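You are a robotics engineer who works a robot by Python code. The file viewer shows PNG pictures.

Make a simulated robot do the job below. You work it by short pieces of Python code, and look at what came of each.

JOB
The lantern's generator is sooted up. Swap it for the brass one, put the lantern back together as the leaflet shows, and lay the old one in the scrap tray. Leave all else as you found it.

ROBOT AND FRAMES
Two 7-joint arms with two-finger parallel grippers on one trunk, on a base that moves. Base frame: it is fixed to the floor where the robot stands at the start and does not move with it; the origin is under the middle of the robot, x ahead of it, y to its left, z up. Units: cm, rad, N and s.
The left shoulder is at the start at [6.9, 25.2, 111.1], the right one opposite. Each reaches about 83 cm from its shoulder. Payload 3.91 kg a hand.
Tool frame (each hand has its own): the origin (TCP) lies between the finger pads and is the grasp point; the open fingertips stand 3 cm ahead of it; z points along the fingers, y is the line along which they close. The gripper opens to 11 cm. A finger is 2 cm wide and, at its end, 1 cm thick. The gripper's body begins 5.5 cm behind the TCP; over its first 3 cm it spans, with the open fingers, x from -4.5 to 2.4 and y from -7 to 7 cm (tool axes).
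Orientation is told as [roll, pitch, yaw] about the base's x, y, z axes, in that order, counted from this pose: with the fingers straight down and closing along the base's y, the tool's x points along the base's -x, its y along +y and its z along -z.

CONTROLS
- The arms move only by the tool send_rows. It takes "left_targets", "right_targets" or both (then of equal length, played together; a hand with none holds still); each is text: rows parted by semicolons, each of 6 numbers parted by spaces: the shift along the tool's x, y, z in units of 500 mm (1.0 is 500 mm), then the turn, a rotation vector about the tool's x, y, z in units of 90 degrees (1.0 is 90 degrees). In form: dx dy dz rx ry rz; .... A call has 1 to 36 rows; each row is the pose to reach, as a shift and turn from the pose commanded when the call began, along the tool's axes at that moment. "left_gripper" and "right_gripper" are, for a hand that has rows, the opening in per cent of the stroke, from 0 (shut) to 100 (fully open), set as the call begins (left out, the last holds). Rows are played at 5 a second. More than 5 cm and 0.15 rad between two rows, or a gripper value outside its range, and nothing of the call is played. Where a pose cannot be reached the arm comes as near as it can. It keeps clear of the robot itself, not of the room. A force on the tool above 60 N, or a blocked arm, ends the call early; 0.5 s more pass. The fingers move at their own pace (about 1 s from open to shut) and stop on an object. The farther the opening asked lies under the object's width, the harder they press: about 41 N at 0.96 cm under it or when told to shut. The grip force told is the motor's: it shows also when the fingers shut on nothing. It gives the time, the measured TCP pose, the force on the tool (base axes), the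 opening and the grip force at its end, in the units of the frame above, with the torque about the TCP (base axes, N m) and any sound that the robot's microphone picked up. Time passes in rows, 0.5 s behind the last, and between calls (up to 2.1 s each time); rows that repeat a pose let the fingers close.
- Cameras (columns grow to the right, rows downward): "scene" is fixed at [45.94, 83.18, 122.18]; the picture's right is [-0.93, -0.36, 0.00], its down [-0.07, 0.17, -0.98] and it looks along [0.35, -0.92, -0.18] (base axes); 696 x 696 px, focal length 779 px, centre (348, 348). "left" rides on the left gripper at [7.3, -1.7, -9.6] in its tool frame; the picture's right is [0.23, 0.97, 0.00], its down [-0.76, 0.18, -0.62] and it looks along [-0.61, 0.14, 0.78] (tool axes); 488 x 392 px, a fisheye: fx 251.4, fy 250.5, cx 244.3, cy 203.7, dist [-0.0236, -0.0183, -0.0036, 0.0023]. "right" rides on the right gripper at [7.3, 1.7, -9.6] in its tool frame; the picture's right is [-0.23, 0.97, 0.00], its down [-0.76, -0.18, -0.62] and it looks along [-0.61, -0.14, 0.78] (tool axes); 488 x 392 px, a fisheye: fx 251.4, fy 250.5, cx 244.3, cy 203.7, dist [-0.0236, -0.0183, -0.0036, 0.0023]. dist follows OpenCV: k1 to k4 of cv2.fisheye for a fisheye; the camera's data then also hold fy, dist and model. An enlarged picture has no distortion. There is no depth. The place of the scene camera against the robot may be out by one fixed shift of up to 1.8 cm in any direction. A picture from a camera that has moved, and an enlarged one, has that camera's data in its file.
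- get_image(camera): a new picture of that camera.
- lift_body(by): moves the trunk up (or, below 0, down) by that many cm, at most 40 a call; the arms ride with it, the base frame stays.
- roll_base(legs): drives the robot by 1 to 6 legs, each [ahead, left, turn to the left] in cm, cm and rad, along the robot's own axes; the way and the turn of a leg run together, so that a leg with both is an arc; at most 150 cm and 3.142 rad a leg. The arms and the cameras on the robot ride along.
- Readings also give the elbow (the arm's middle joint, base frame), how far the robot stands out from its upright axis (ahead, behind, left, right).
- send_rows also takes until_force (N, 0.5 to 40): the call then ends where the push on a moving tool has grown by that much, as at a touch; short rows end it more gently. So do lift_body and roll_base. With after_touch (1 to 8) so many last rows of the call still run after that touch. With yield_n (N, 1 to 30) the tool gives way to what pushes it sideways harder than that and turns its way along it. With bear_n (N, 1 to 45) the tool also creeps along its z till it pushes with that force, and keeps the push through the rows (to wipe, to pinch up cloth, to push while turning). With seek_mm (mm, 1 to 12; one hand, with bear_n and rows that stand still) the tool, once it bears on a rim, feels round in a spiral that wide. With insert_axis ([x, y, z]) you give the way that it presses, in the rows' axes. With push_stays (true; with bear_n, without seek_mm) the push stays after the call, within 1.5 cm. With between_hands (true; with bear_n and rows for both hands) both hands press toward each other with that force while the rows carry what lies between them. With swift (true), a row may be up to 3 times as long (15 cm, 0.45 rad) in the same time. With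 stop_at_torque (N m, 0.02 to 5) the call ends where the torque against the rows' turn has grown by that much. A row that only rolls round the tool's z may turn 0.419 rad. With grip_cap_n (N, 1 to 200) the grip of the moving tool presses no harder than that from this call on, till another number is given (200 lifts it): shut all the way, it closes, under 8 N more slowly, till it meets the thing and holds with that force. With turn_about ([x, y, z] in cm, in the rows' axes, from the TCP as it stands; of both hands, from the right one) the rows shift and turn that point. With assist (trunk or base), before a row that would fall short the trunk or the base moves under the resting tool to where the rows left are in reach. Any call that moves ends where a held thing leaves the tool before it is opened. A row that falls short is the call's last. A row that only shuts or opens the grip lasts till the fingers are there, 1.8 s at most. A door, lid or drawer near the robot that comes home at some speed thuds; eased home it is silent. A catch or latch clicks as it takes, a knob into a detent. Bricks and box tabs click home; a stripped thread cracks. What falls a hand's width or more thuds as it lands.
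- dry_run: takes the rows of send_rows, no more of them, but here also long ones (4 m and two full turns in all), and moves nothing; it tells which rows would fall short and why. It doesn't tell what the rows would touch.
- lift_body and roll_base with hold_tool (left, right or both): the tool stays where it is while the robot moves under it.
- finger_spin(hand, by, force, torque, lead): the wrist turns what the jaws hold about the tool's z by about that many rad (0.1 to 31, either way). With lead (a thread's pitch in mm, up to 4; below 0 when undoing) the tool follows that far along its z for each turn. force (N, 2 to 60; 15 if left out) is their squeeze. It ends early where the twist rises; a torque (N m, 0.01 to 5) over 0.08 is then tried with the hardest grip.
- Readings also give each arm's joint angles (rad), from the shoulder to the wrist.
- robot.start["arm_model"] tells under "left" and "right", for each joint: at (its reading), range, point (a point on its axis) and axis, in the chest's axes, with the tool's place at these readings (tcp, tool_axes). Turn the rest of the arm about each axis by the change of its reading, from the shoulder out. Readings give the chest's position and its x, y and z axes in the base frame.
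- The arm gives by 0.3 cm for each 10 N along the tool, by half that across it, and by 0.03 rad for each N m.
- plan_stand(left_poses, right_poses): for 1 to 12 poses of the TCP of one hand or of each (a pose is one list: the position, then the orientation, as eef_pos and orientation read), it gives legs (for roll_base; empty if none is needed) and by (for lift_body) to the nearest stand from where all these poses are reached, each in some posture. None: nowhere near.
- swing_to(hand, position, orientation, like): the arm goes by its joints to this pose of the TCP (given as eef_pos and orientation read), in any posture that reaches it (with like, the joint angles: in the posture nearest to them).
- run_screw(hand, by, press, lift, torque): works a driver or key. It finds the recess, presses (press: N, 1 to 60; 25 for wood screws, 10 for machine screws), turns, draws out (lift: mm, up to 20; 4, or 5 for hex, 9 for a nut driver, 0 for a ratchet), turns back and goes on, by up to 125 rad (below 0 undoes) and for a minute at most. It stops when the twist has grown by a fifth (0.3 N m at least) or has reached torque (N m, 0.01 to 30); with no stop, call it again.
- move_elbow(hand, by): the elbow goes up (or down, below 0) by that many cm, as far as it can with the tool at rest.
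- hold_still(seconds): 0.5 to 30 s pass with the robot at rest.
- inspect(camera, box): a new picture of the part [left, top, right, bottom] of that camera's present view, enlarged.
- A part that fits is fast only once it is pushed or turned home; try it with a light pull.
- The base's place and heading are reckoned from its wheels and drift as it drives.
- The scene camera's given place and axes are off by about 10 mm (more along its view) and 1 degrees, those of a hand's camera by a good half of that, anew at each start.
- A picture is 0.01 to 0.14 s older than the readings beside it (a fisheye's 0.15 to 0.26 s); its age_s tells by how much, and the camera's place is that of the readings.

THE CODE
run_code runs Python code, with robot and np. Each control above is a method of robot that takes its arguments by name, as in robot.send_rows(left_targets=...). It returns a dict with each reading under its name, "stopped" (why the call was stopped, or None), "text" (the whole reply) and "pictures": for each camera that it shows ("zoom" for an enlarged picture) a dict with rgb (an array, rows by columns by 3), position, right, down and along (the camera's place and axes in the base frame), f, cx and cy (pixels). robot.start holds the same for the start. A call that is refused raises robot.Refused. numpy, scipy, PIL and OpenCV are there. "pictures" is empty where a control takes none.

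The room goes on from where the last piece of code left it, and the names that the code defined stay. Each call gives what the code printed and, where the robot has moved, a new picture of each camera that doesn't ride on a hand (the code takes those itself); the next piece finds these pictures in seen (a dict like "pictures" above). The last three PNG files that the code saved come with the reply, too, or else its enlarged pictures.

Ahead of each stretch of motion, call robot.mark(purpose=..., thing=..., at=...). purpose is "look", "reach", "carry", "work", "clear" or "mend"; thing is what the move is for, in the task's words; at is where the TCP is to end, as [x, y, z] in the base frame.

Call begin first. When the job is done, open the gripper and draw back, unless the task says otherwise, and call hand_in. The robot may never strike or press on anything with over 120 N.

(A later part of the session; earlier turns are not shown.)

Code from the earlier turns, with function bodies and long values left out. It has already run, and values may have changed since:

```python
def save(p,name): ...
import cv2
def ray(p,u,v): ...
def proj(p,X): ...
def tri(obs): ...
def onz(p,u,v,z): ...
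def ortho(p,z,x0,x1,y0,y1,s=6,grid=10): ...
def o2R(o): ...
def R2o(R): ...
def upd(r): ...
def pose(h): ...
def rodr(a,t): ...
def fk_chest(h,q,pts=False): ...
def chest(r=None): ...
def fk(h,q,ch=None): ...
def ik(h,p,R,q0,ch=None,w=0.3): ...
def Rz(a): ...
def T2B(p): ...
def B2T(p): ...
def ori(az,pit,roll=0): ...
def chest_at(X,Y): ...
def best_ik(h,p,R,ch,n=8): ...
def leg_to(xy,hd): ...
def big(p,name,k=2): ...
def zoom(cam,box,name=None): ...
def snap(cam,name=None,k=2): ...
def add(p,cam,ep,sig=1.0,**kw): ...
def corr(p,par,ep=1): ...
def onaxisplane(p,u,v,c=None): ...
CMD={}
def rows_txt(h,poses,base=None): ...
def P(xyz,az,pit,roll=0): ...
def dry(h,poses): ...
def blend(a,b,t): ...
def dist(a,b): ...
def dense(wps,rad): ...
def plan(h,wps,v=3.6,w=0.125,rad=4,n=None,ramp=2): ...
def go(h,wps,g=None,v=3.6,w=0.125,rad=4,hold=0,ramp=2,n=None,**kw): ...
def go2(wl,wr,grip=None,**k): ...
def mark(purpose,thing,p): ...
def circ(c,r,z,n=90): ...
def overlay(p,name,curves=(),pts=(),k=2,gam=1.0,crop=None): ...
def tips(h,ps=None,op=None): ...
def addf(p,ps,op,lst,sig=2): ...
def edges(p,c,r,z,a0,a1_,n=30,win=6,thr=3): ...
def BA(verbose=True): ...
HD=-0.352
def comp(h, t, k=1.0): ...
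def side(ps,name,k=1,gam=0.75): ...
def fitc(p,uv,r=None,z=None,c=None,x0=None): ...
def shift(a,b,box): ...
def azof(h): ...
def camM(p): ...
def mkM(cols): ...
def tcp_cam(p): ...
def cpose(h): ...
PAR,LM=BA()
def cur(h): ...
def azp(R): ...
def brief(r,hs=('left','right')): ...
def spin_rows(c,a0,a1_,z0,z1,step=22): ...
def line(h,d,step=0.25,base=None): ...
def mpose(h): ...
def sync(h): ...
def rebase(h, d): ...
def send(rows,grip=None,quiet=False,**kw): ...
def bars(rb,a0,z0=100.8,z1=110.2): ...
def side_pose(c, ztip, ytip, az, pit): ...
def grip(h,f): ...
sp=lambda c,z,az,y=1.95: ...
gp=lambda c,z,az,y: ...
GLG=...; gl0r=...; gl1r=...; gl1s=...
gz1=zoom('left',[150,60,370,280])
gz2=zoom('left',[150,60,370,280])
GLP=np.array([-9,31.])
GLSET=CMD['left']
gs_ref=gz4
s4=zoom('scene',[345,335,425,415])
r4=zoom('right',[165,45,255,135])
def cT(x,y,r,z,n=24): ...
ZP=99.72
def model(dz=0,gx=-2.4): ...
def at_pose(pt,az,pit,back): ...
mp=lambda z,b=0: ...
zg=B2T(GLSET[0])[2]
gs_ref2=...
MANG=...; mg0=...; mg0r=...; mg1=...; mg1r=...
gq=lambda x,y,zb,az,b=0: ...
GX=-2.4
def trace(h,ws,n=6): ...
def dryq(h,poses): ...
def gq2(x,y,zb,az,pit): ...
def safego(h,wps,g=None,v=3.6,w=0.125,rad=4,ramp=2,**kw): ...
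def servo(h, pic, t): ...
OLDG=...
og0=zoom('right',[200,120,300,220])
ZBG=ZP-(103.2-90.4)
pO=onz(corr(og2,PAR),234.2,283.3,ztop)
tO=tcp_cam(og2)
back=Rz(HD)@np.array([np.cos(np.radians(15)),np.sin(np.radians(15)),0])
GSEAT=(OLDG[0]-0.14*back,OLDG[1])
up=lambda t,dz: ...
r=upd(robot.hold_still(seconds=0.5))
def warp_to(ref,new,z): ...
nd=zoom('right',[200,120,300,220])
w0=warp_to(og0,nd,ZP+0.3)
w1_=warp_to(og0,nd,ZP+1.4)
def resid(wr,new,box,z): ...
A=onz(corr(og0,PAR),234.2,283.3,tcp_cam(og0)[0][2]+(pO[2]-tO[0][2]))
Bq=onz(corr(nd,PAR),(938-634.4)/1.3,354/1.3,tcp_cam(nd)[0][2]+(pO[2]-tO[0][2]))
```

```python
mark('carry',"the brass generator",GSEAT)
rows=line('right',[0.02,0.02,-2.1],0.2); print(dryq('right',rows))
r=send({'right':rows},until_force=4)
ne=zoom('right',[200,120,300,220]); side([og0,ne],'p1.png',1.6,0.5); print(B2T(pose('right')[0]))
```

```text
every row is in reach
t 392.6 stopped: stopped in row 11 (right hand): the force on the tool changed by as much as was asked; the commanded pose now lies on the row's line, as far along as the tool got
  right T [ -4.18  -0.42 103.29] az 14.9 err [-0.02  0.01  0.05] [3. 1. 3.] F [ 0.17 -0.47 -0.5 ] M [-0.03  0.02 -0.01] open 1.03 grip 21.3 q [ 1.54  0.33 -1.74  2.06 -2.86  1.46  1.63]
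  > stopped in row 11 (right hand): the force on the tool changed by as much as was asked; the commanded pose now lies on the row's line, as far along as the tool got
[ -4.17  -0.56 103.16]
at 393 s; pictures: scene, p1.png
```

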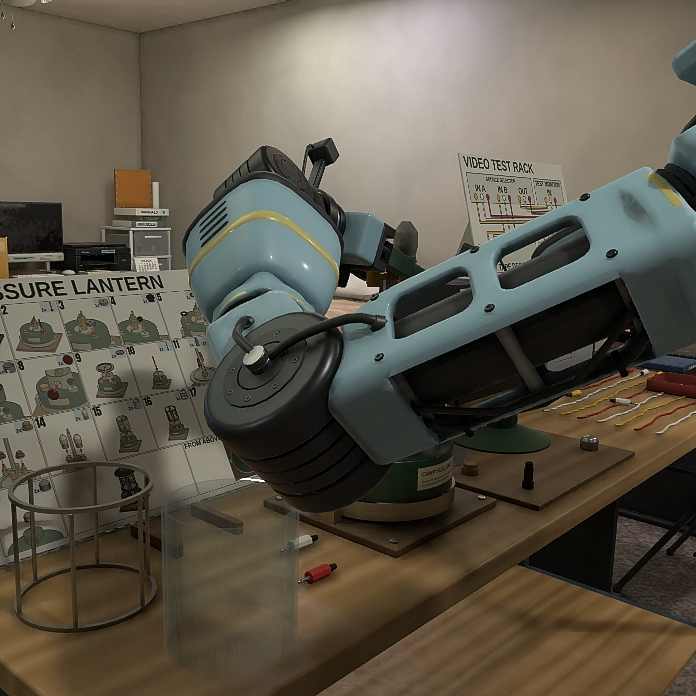

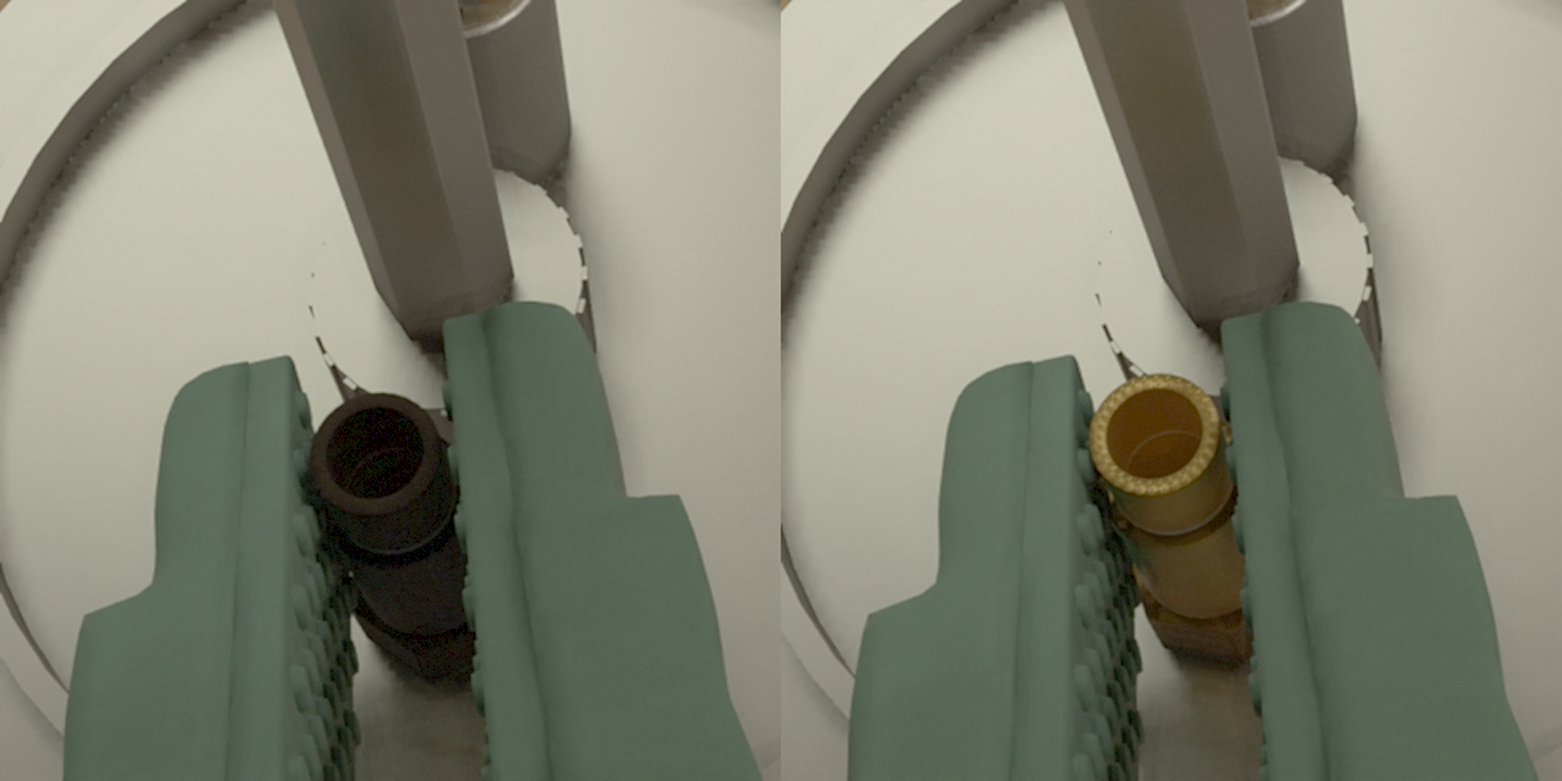

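```python
W0=tcp_cam(gl0r); WATCH=(W0[0]+Rz(HD)@np.array([0.8,0.4,0]),W0[1]); c=CMD['right']
mark('clear',"the brass generator",WATCH)
r=send({'right':[c,c,(c[0]-0.4*c[1][:,2],c[1])]},{'right':2.8},quiet=True)
r=safego('right',[(c[0]-3.5*c[1][:,2],c[1]),WATCH],rad=2.5,v=3,w=0.1)
ng=zoom('right',[165,40,255,130]); side([r4,ng],'p1.png',1.6,0.6); print(B2T(cpose('left')[0]),B2T(CMD['left'][0]))
```

```text
t 395.8 stopped: None
  right T [-10.79 -13.54 111.63] az 42.3 err [-0.22 -0.19  0.17] [7. 0. 0.] F [ 0.01 -0.32 -0.2 ] M [-0.03 -0.02  0.02] open 2.82 grip 0.0 q [ 1.81  0.95 -1.69  2.48 -2.35  1.02  1.07]
[  0.04   1.73 114.91] [ -0.     1.85 115.1 ]
at 396 s; pictures: scene, p1.png
```

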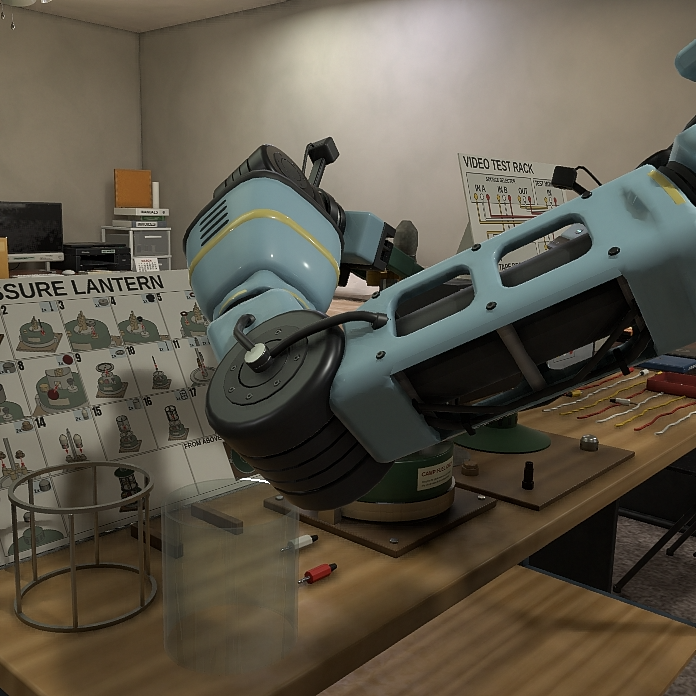

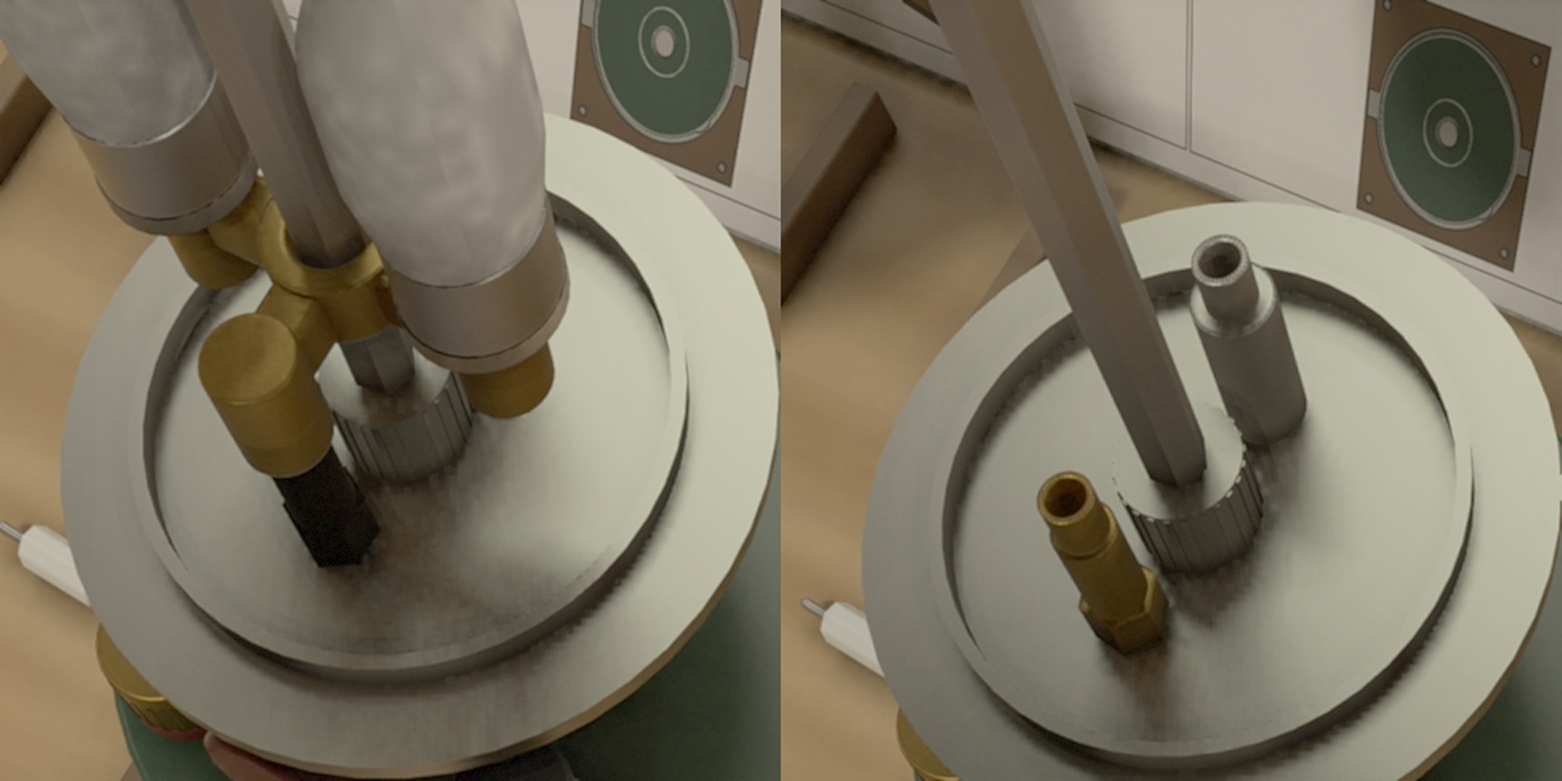

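```python
mark('carry',"the lantern's burner, with its mantles",MANG)
rows=line('left',[0,0,-9.1],0.5)+[]
r=send({'left':rows+[rows[-1]]},until_force=5)
mb=zoom('left',[164,90,324,250]); mbr=zoom('right',[150,20,270,140])
side([mg1,mb],'p1.png',1.6,0.65); side([mg1r,mbr],'p2.png',1.6,0.65)
print('tube',shift(mg1,mb,(95,300,170,385)),'boss',shift(mg1,mb,(105,195,185,280)),'mantle',shift(mg1,mb,(290,120,400,210)))
print(B2T(tcp_cam(mg1)[0]),B2T(tcp_cam(mb)[0]))
```

```text
t 400.0 stopped: None
  left T [  0.18   1.85 105.77] az 269.8 err [ 0.18 -0.   -0.22] [ 6. -2.  3.] F [-0.22  0.02 -1.7 ] M [-0.02 -0.02  0.01] open 6.37 grip 11.4 q [ 0.96  0.45 -0.71  1.55  1.76 -1.15  2.18]
tube (0.75, 0.5, 0.94) boss (0.0, 0.0, 0.98) mantle (0.0, 0.0, 0.93)
[  0.05   1.82 106.  ] [  0.18   1.85 105.77]
at 400 s; pictures: scene, p1.png, p2.png
```

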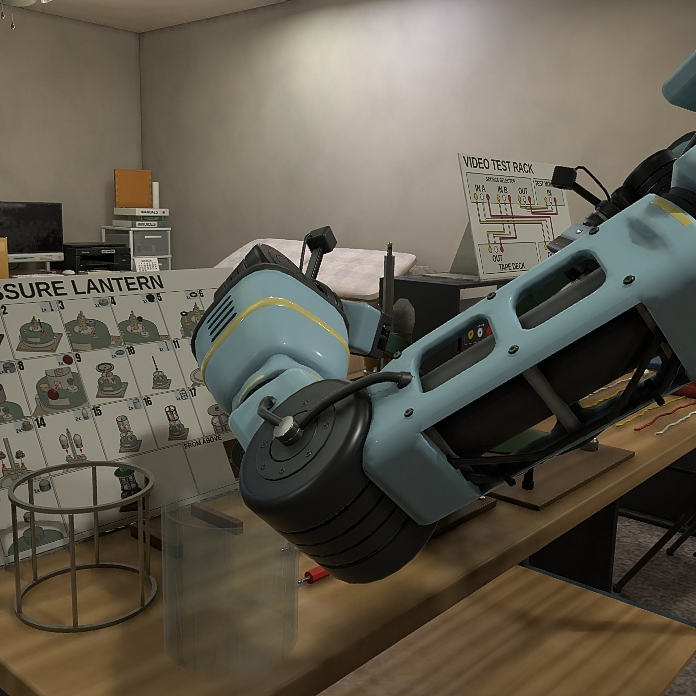

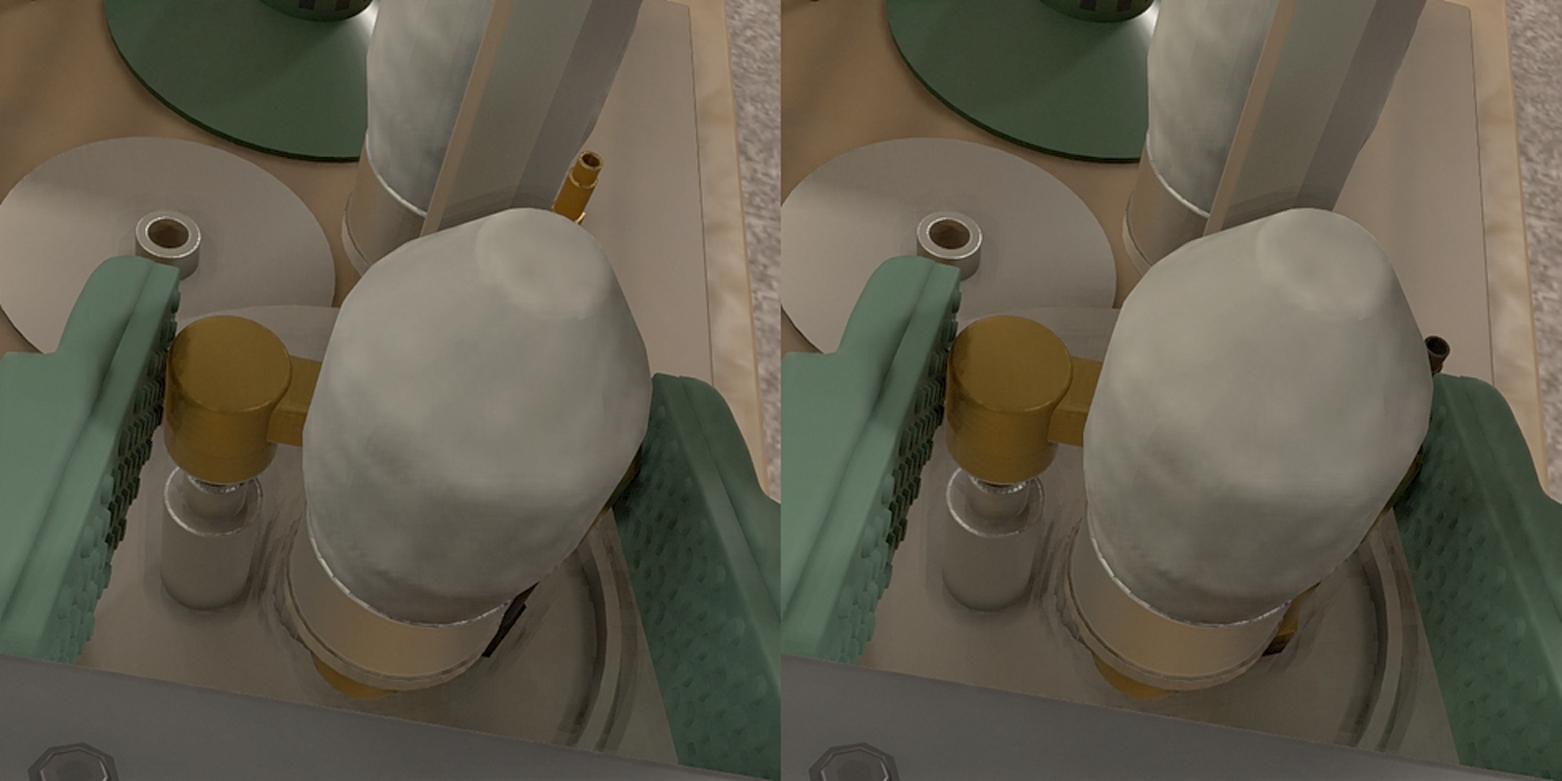

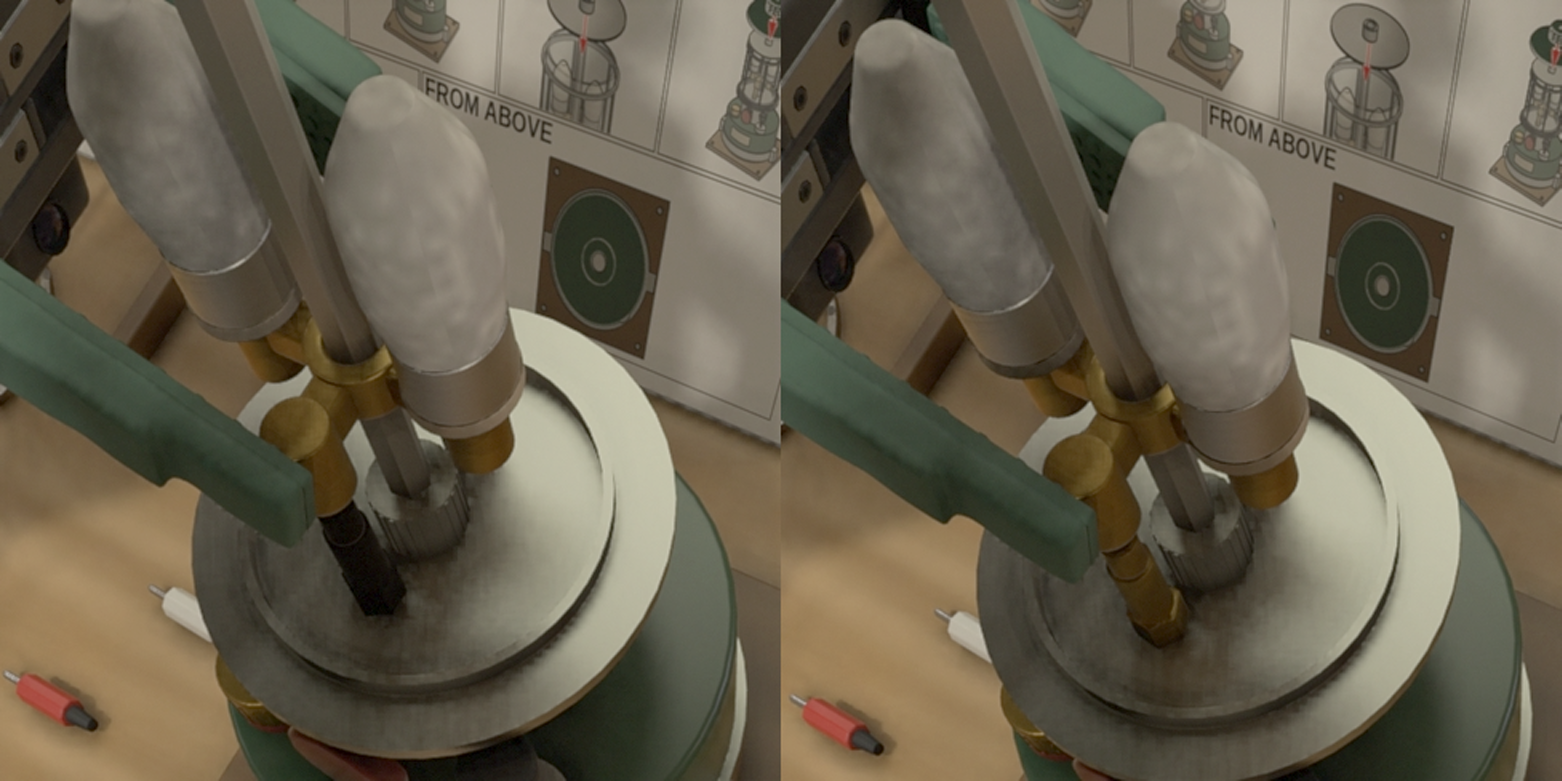

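```python
r=send({'left':line('left',[0,0,-1.8],0.15)},until_force=4)
mc=zoom('left',[164,90,324,250]); mcr=zoom('right',[150,20,270,140])
side([mg0,mc],'p1.png',1.6,0.65); side([mg0r,mcr],'p2.png',1.6,0.65)
print('tube',shift(mg0,mc,(95,300,170,365)),'boss',shift(mg0,mc,(105,195,185,280)),B2T(pose('left')[0]),B2T(MANG[0]))
```

```text
t 402.8 stopped: stopped in row 11 (left hand): the force on the tool changed by as much as was asked; the commanded pose now lies on the row's line, as far along as the tool got
  left T [  0.07   1.95 104.61] az 269.7 err [0.07 0.09 0.03] [ 6. -3.  2.] F [-0.79 -0.18  0.9 ] M [-0.02 -0.05 -0.03] open 6.37 grip 11.7 q [ 0.94  0.45 -0.71  1.54  1.75 -1.14  2.15]
  > stopped in row 11 (left hand): the force on the tool changed by as much as was asked; the commanded pose now lies on the row's line, as far along as the tool got
tube (0.25, 0.0, 0.97) boss (0.0, 0.0, 0.98) [ -0.     1.93 104.52] [ -0.     1.85 104.6 ]
at 403 s; pictures: scene, p1.png, p2.png
```

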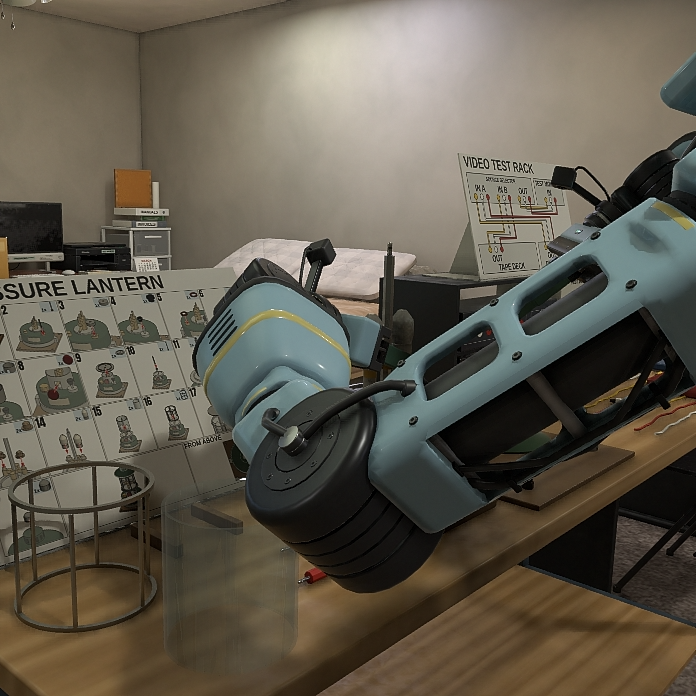

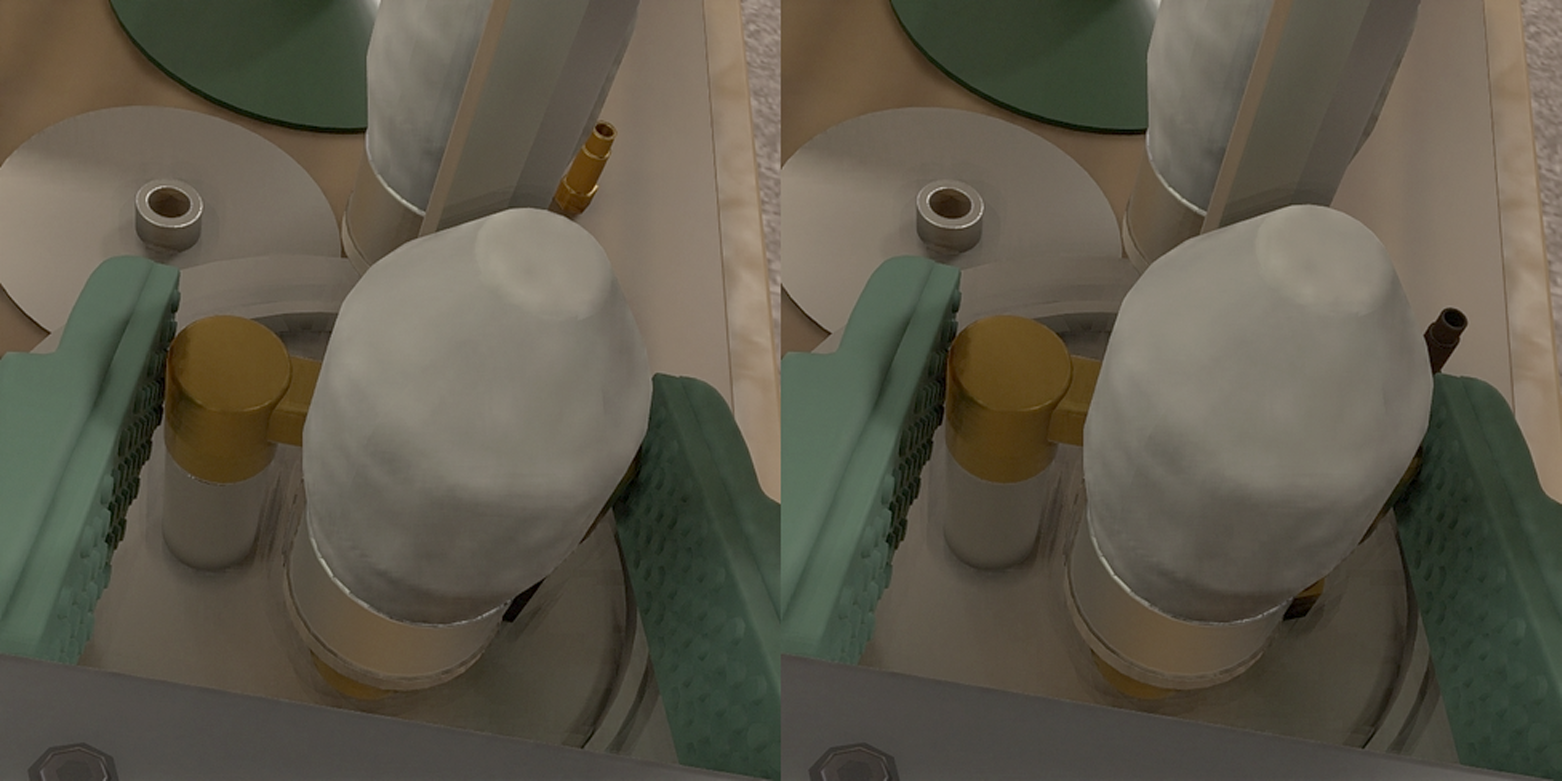

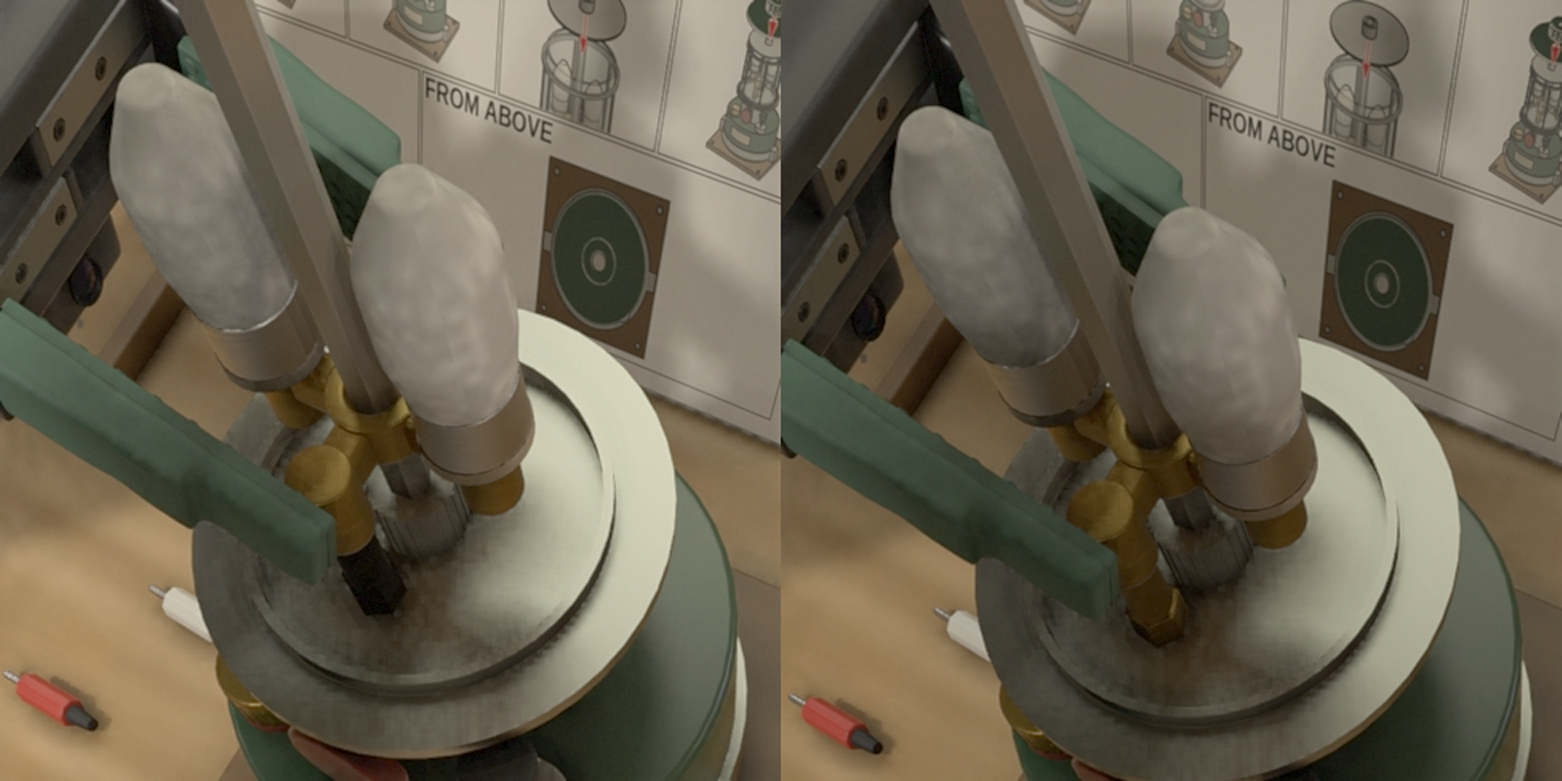

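```python
CMD['left']=MANG
mark('clear',"the lantern's burner",mp(103.85,9))
r=send({'left':[MANG,MANG,mp(103.85,0.4)]},{'left':8.2},quiet=True)
r=safego('left',[mp(103.85,8)],v=2.5,ramp=1,quiet=True)
mark('reach',"the lantern's globe",GLSET)
r=safego('left',[side_pose([-4,19],108.5,4.0,-72,18),side_pose(GLP,104,4.6,-50,8),gp(GLP,zg,-45,4.2),gp(GLP,zg,-45,1.7)],g=11,rad=[5,3,1.5],v=3,ramp=2)
r=upd(robot.hold_still(seconds=0.5))
gs3=zoom('left',[150,60,370,280]); side([gs_ref2,gs3],'p1.png',1.6,0.65)
s5=zoom('scene',[345,335,425,415]); side([s4,s5],'p2.png',1.1,0.6)
```

```text
t 409.2 stopped: None
  left T [-12.12  34.4   94.67] az 272.6 err [0.21 0.08 0.1 ] [11.  0. -3.] F [-0.24 -0.51 -0.6 ] M [ 0.04  0.01 -0.01] open 11.0 grip 0.0 q [-0.2   0.56  0.31  1.77  2.2  -0.94  1.54]
at 410 s; pictures: scene, p1.png, p2.png
```

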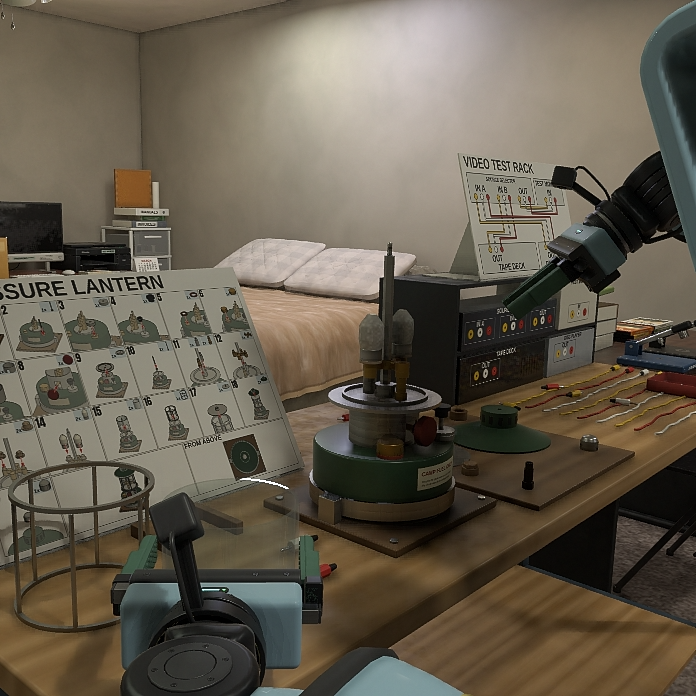

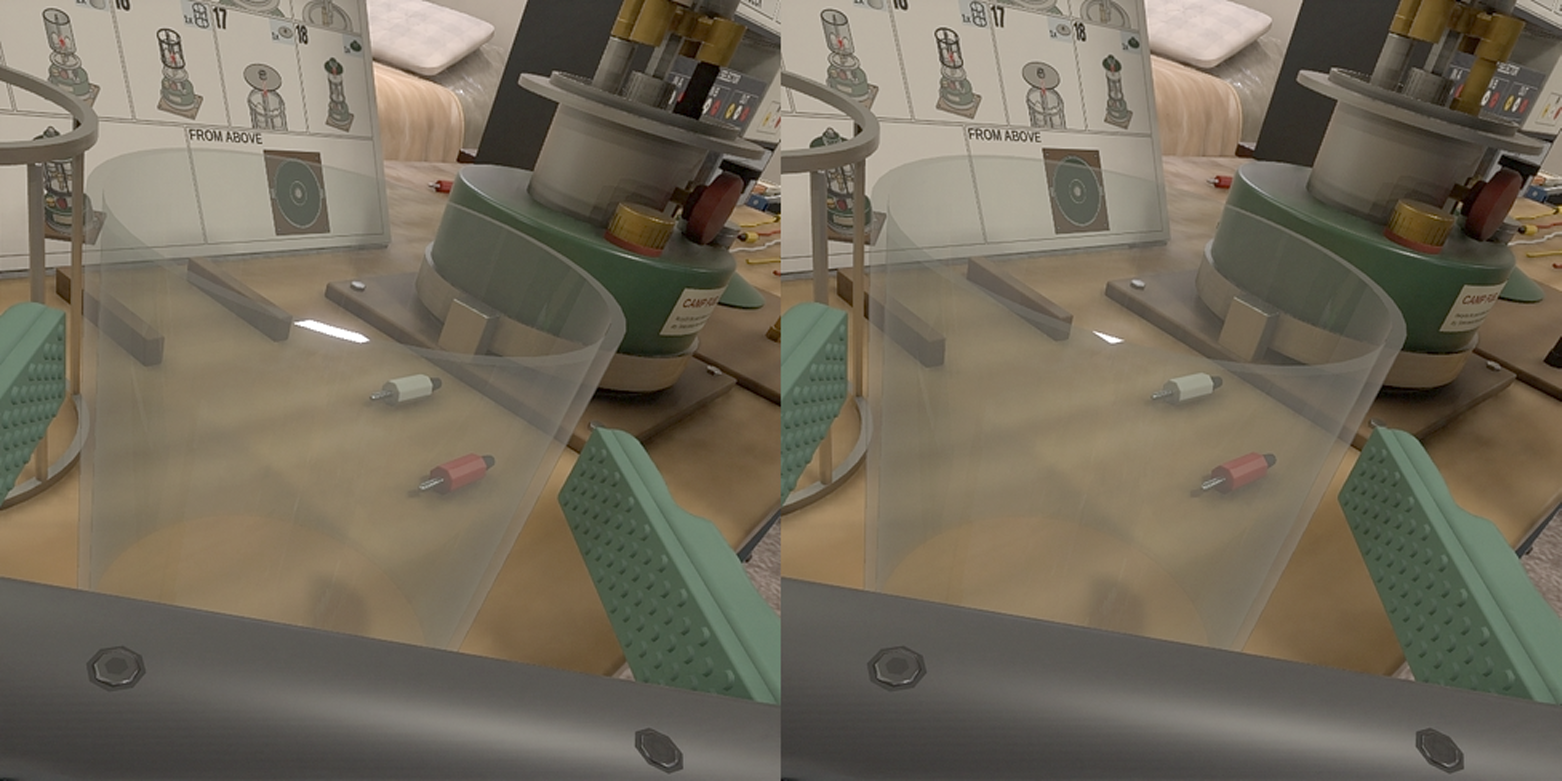

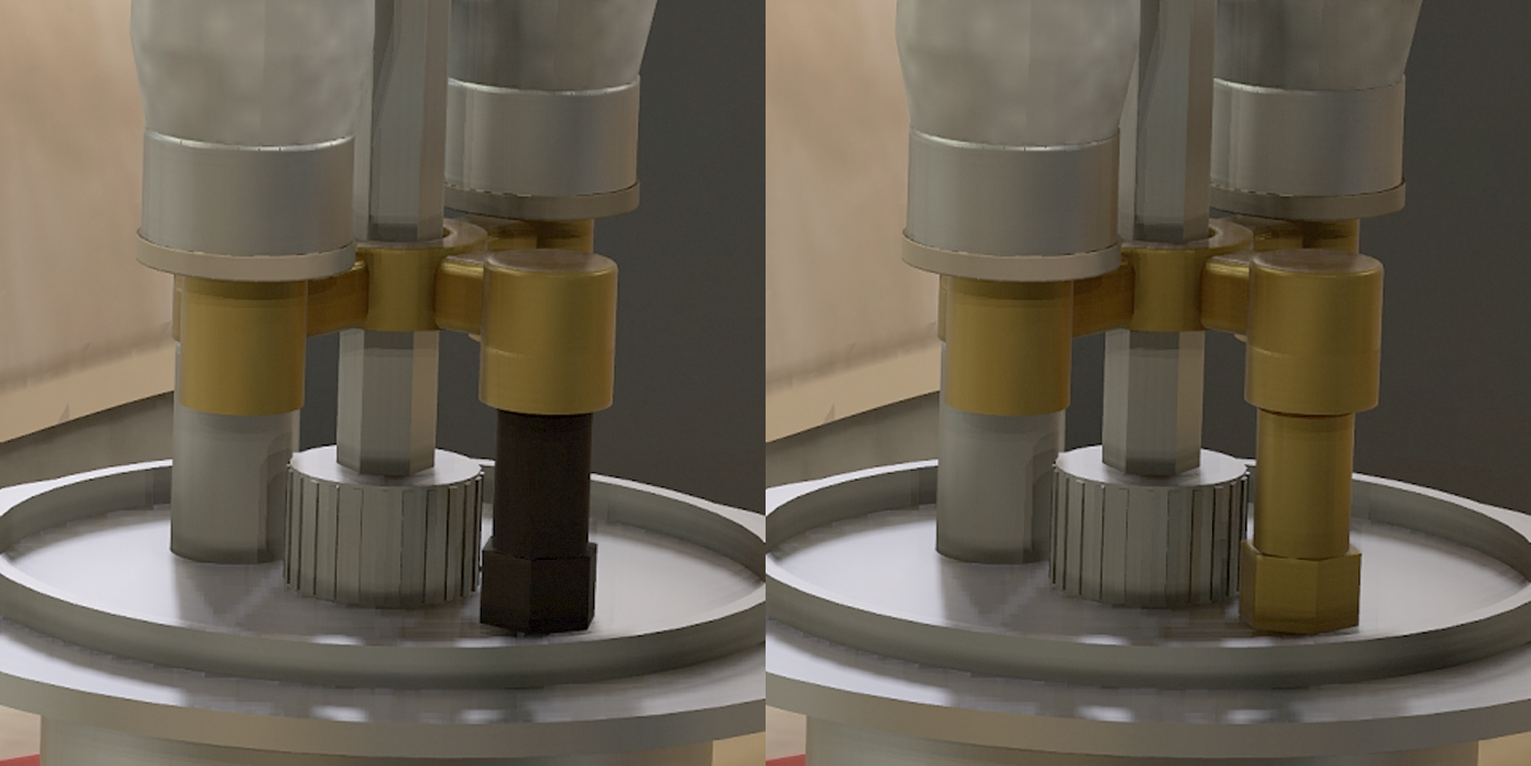

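```python
r=send({'left':plan('left',[GLSET],v=0.35,ramp=1)},until_force=2)
if r['stopped'] is None:
    r=grip('left',14)
    gs4=zoom('left',[150,60,370,280]); side([gs_ref,gs4],'p1.png',1.6,0.65)
    for nm,b in dict(rimR=(370,190,412,250),rimL=(40,95,90,150),bg=(120,75,220,150),plug=(255,295,320,330)).items(): print(nm,shift(gs_ref,gs4,b))
```

```text
t 410.8 stopped: None
  left T [-11.41  33.66  94.62] az 279.5 err [0.21 0.04 0.05] [ 8.  1. -3.] F [-0.42  1.44 -0.2 ] M [-0.    0.01  0.  ] open 11.0 grip 0.2 q [-0.17  0.56  0.29  1.77  2.19 -0.92  1.55]
t 411.4 stopped: None
  left T [-11.51  33.64  94.76] az 271.6 err [0.1  0.02 0.19] [10.  0. -1.] F [ 0.14 -0.01  0.34] M [0.02 0.03 0.07] open 10.7 grip 11.1 q [-0.18  0.56  0.29  1.77  2.19 -0.92  1.55]
rimR (-4.0, 3.5, 0.92)
rimL (-0.75, 4.0, 0.95)
bg (-1.75, -0.5, 0.97)
plug (-1.0, 0.0, 0.98)
at 411 s; pictures: scene, p1.png
```

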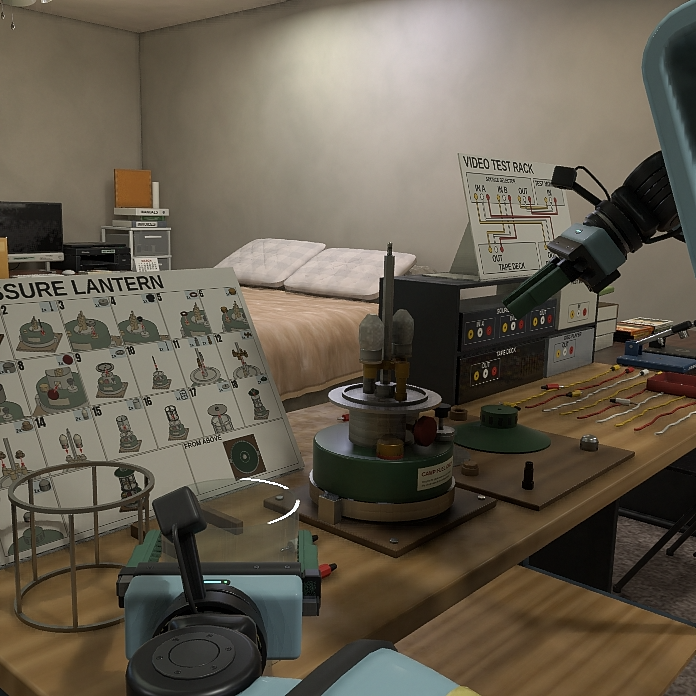

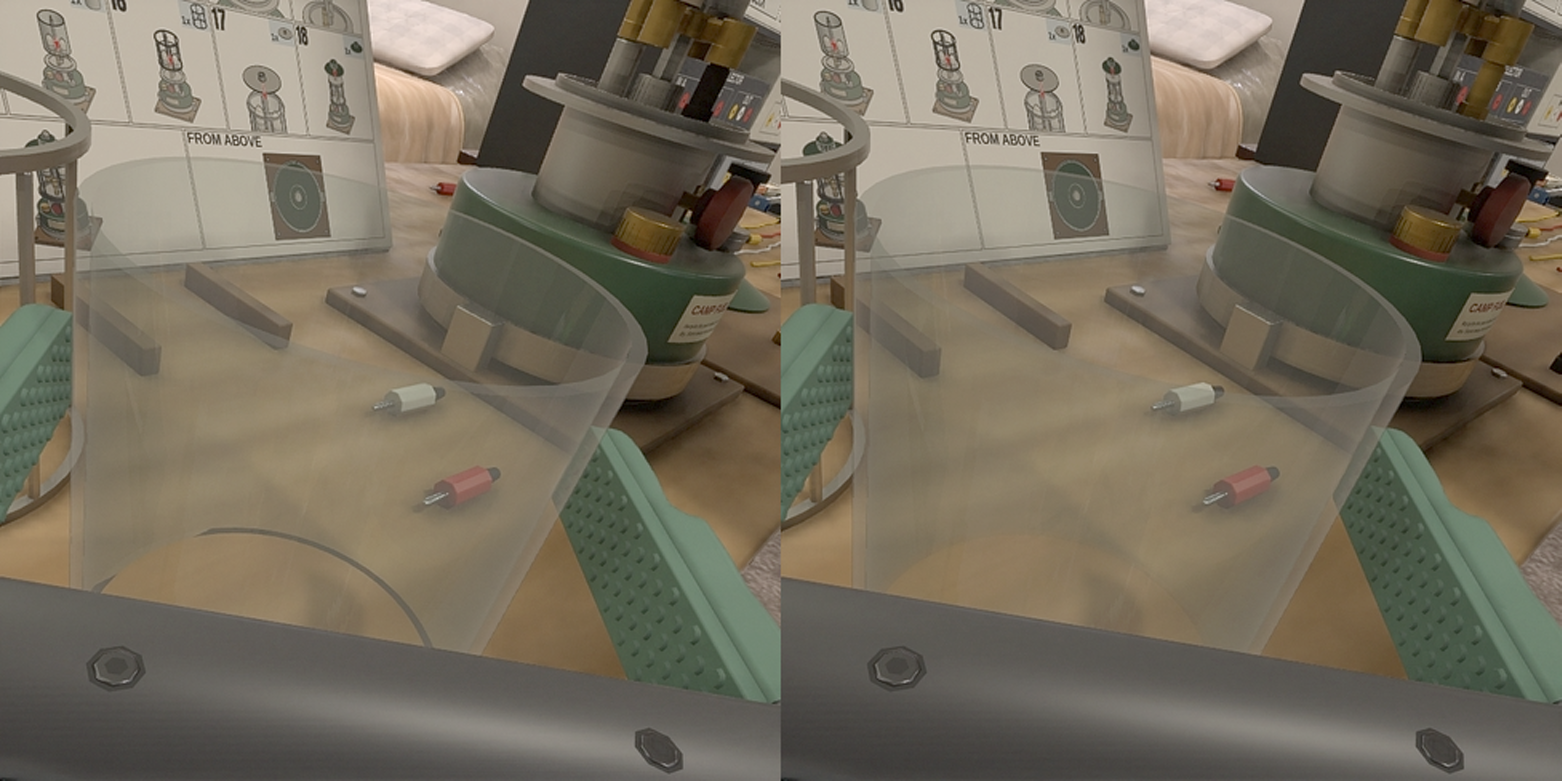

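```python
mark('carry',"the lantern's globe",GLG)
r=safego('left',[gp(GLP,108,-45,0.7),gp([-4.5,18],128.3,-70,0.7),gp([0,0],130.8,-90,0.7),gp([0,0],119.2,-90,0.7)],rad=[6,9,2.2],ramp=4,v=3.0)
gz5=zoom('left',[150,60,370,280]); side([gz2,gz5],'p1.png',1.6,0.65); snap('right','p2.png')
```

```text
t 416.9 stopped: None
  left T [ -0.     3.65 119.17] az 248.9 err [-0.   -0.05 -0.03] [10. -4.  6.] F [ 0.34  0.23 -2.9 ] M [ 0.08 -0.01  0.01] open 10.7 grip 10.7 q [ 1.02  0.5  -0.62  1.62  2.13 -1.01  2.14]
at 417 s; pictures: scene, p1.png, p2.png
```

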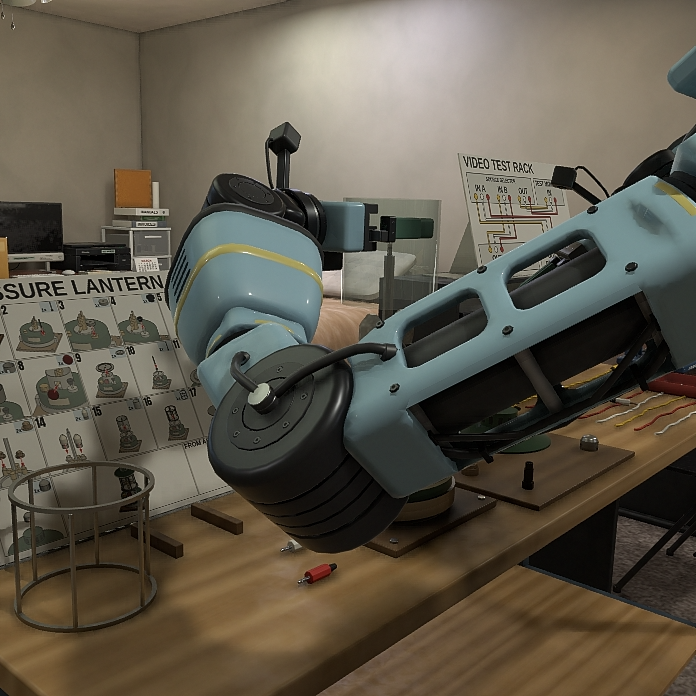

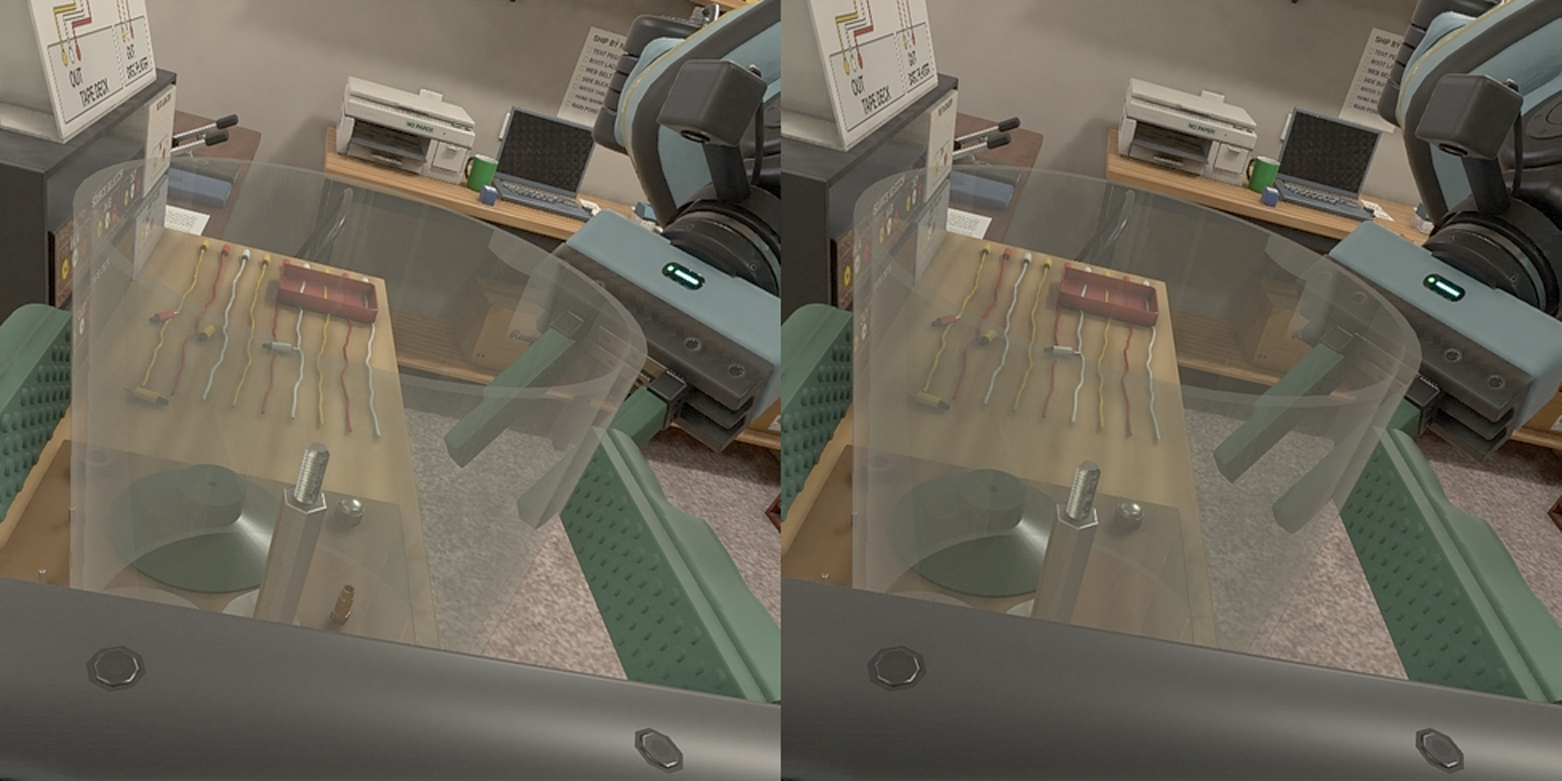

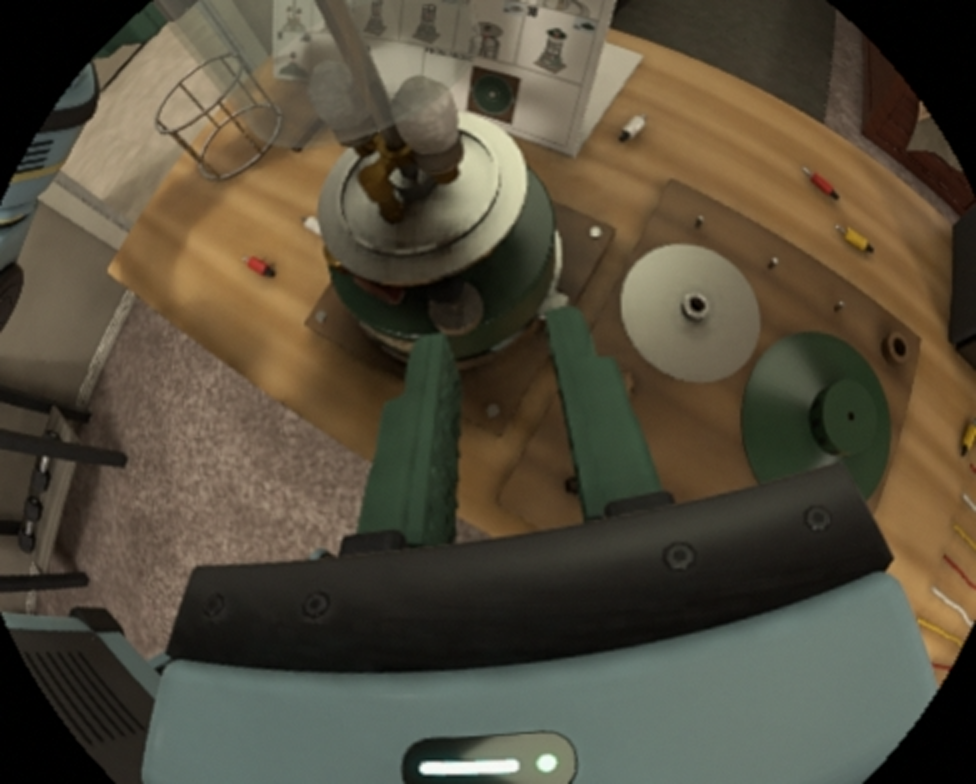

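```python
rows=line('left',[0,0,109.55-119.2],0.5)
r=send({'left':rows+[rows[-1]]},until_force=2.5)
gz6=zoom('left',[150,60,370,280]); gl2r=zoom('right',[110,0,280,150]); gl2s=zoom('scene',[325,285,450,410])
side([gz1,gz6],'p1.png',1.6,0.65); side([gl1r,gl2r],'p2.png',1.6,0.65); side([gl1s,gl2s],'p3.png',1.3,0.6)
for nm,b in dict(botL=(65,520,110,600),topR=(590,0,640,60),finger=(520,135,590,255),plate=(45,570,75,640)).items(): print(nm,shift(gl1s,gl2s,b))
for nm,b in dict(rimR=(370,190,412,250),rimL=(40,95,90,150),rod=(240,5,295,60),mantle=(165,270,240,320)).items(): print(nm,shift(gz1,gz6,b))
```

```text
t 421.3 stopped: None
  left T [  0.04   3.65 109.61] az 243.1 err [ 0.04 -0.05  0.06] [ 9. -5.  7.] F [-0.15  0.69 -2.7 ] M [ 0.08 -0.01 -0.03] open 10.7 grip 11.0 q [ 0.87  0.47 -0.64  1.52  2.15 -1.04  1.9 ]
botL (0.0, 0.0, 0.99)
topR (4.0, 0.75, 0.99)
finger (3.75, -6.75, 0.99)
plate (0.25, 0.0, 0.98)
rimR (-3.75, 3.5, 0.73)
rimL (0.5, 2.0, 0.88)
rod (-6.25, 10.25, 0.81)
mantle (-3.75, 6.25, 0.96)
at 421 s; pictures: scene, p1.png, p2.png, p3.png
```

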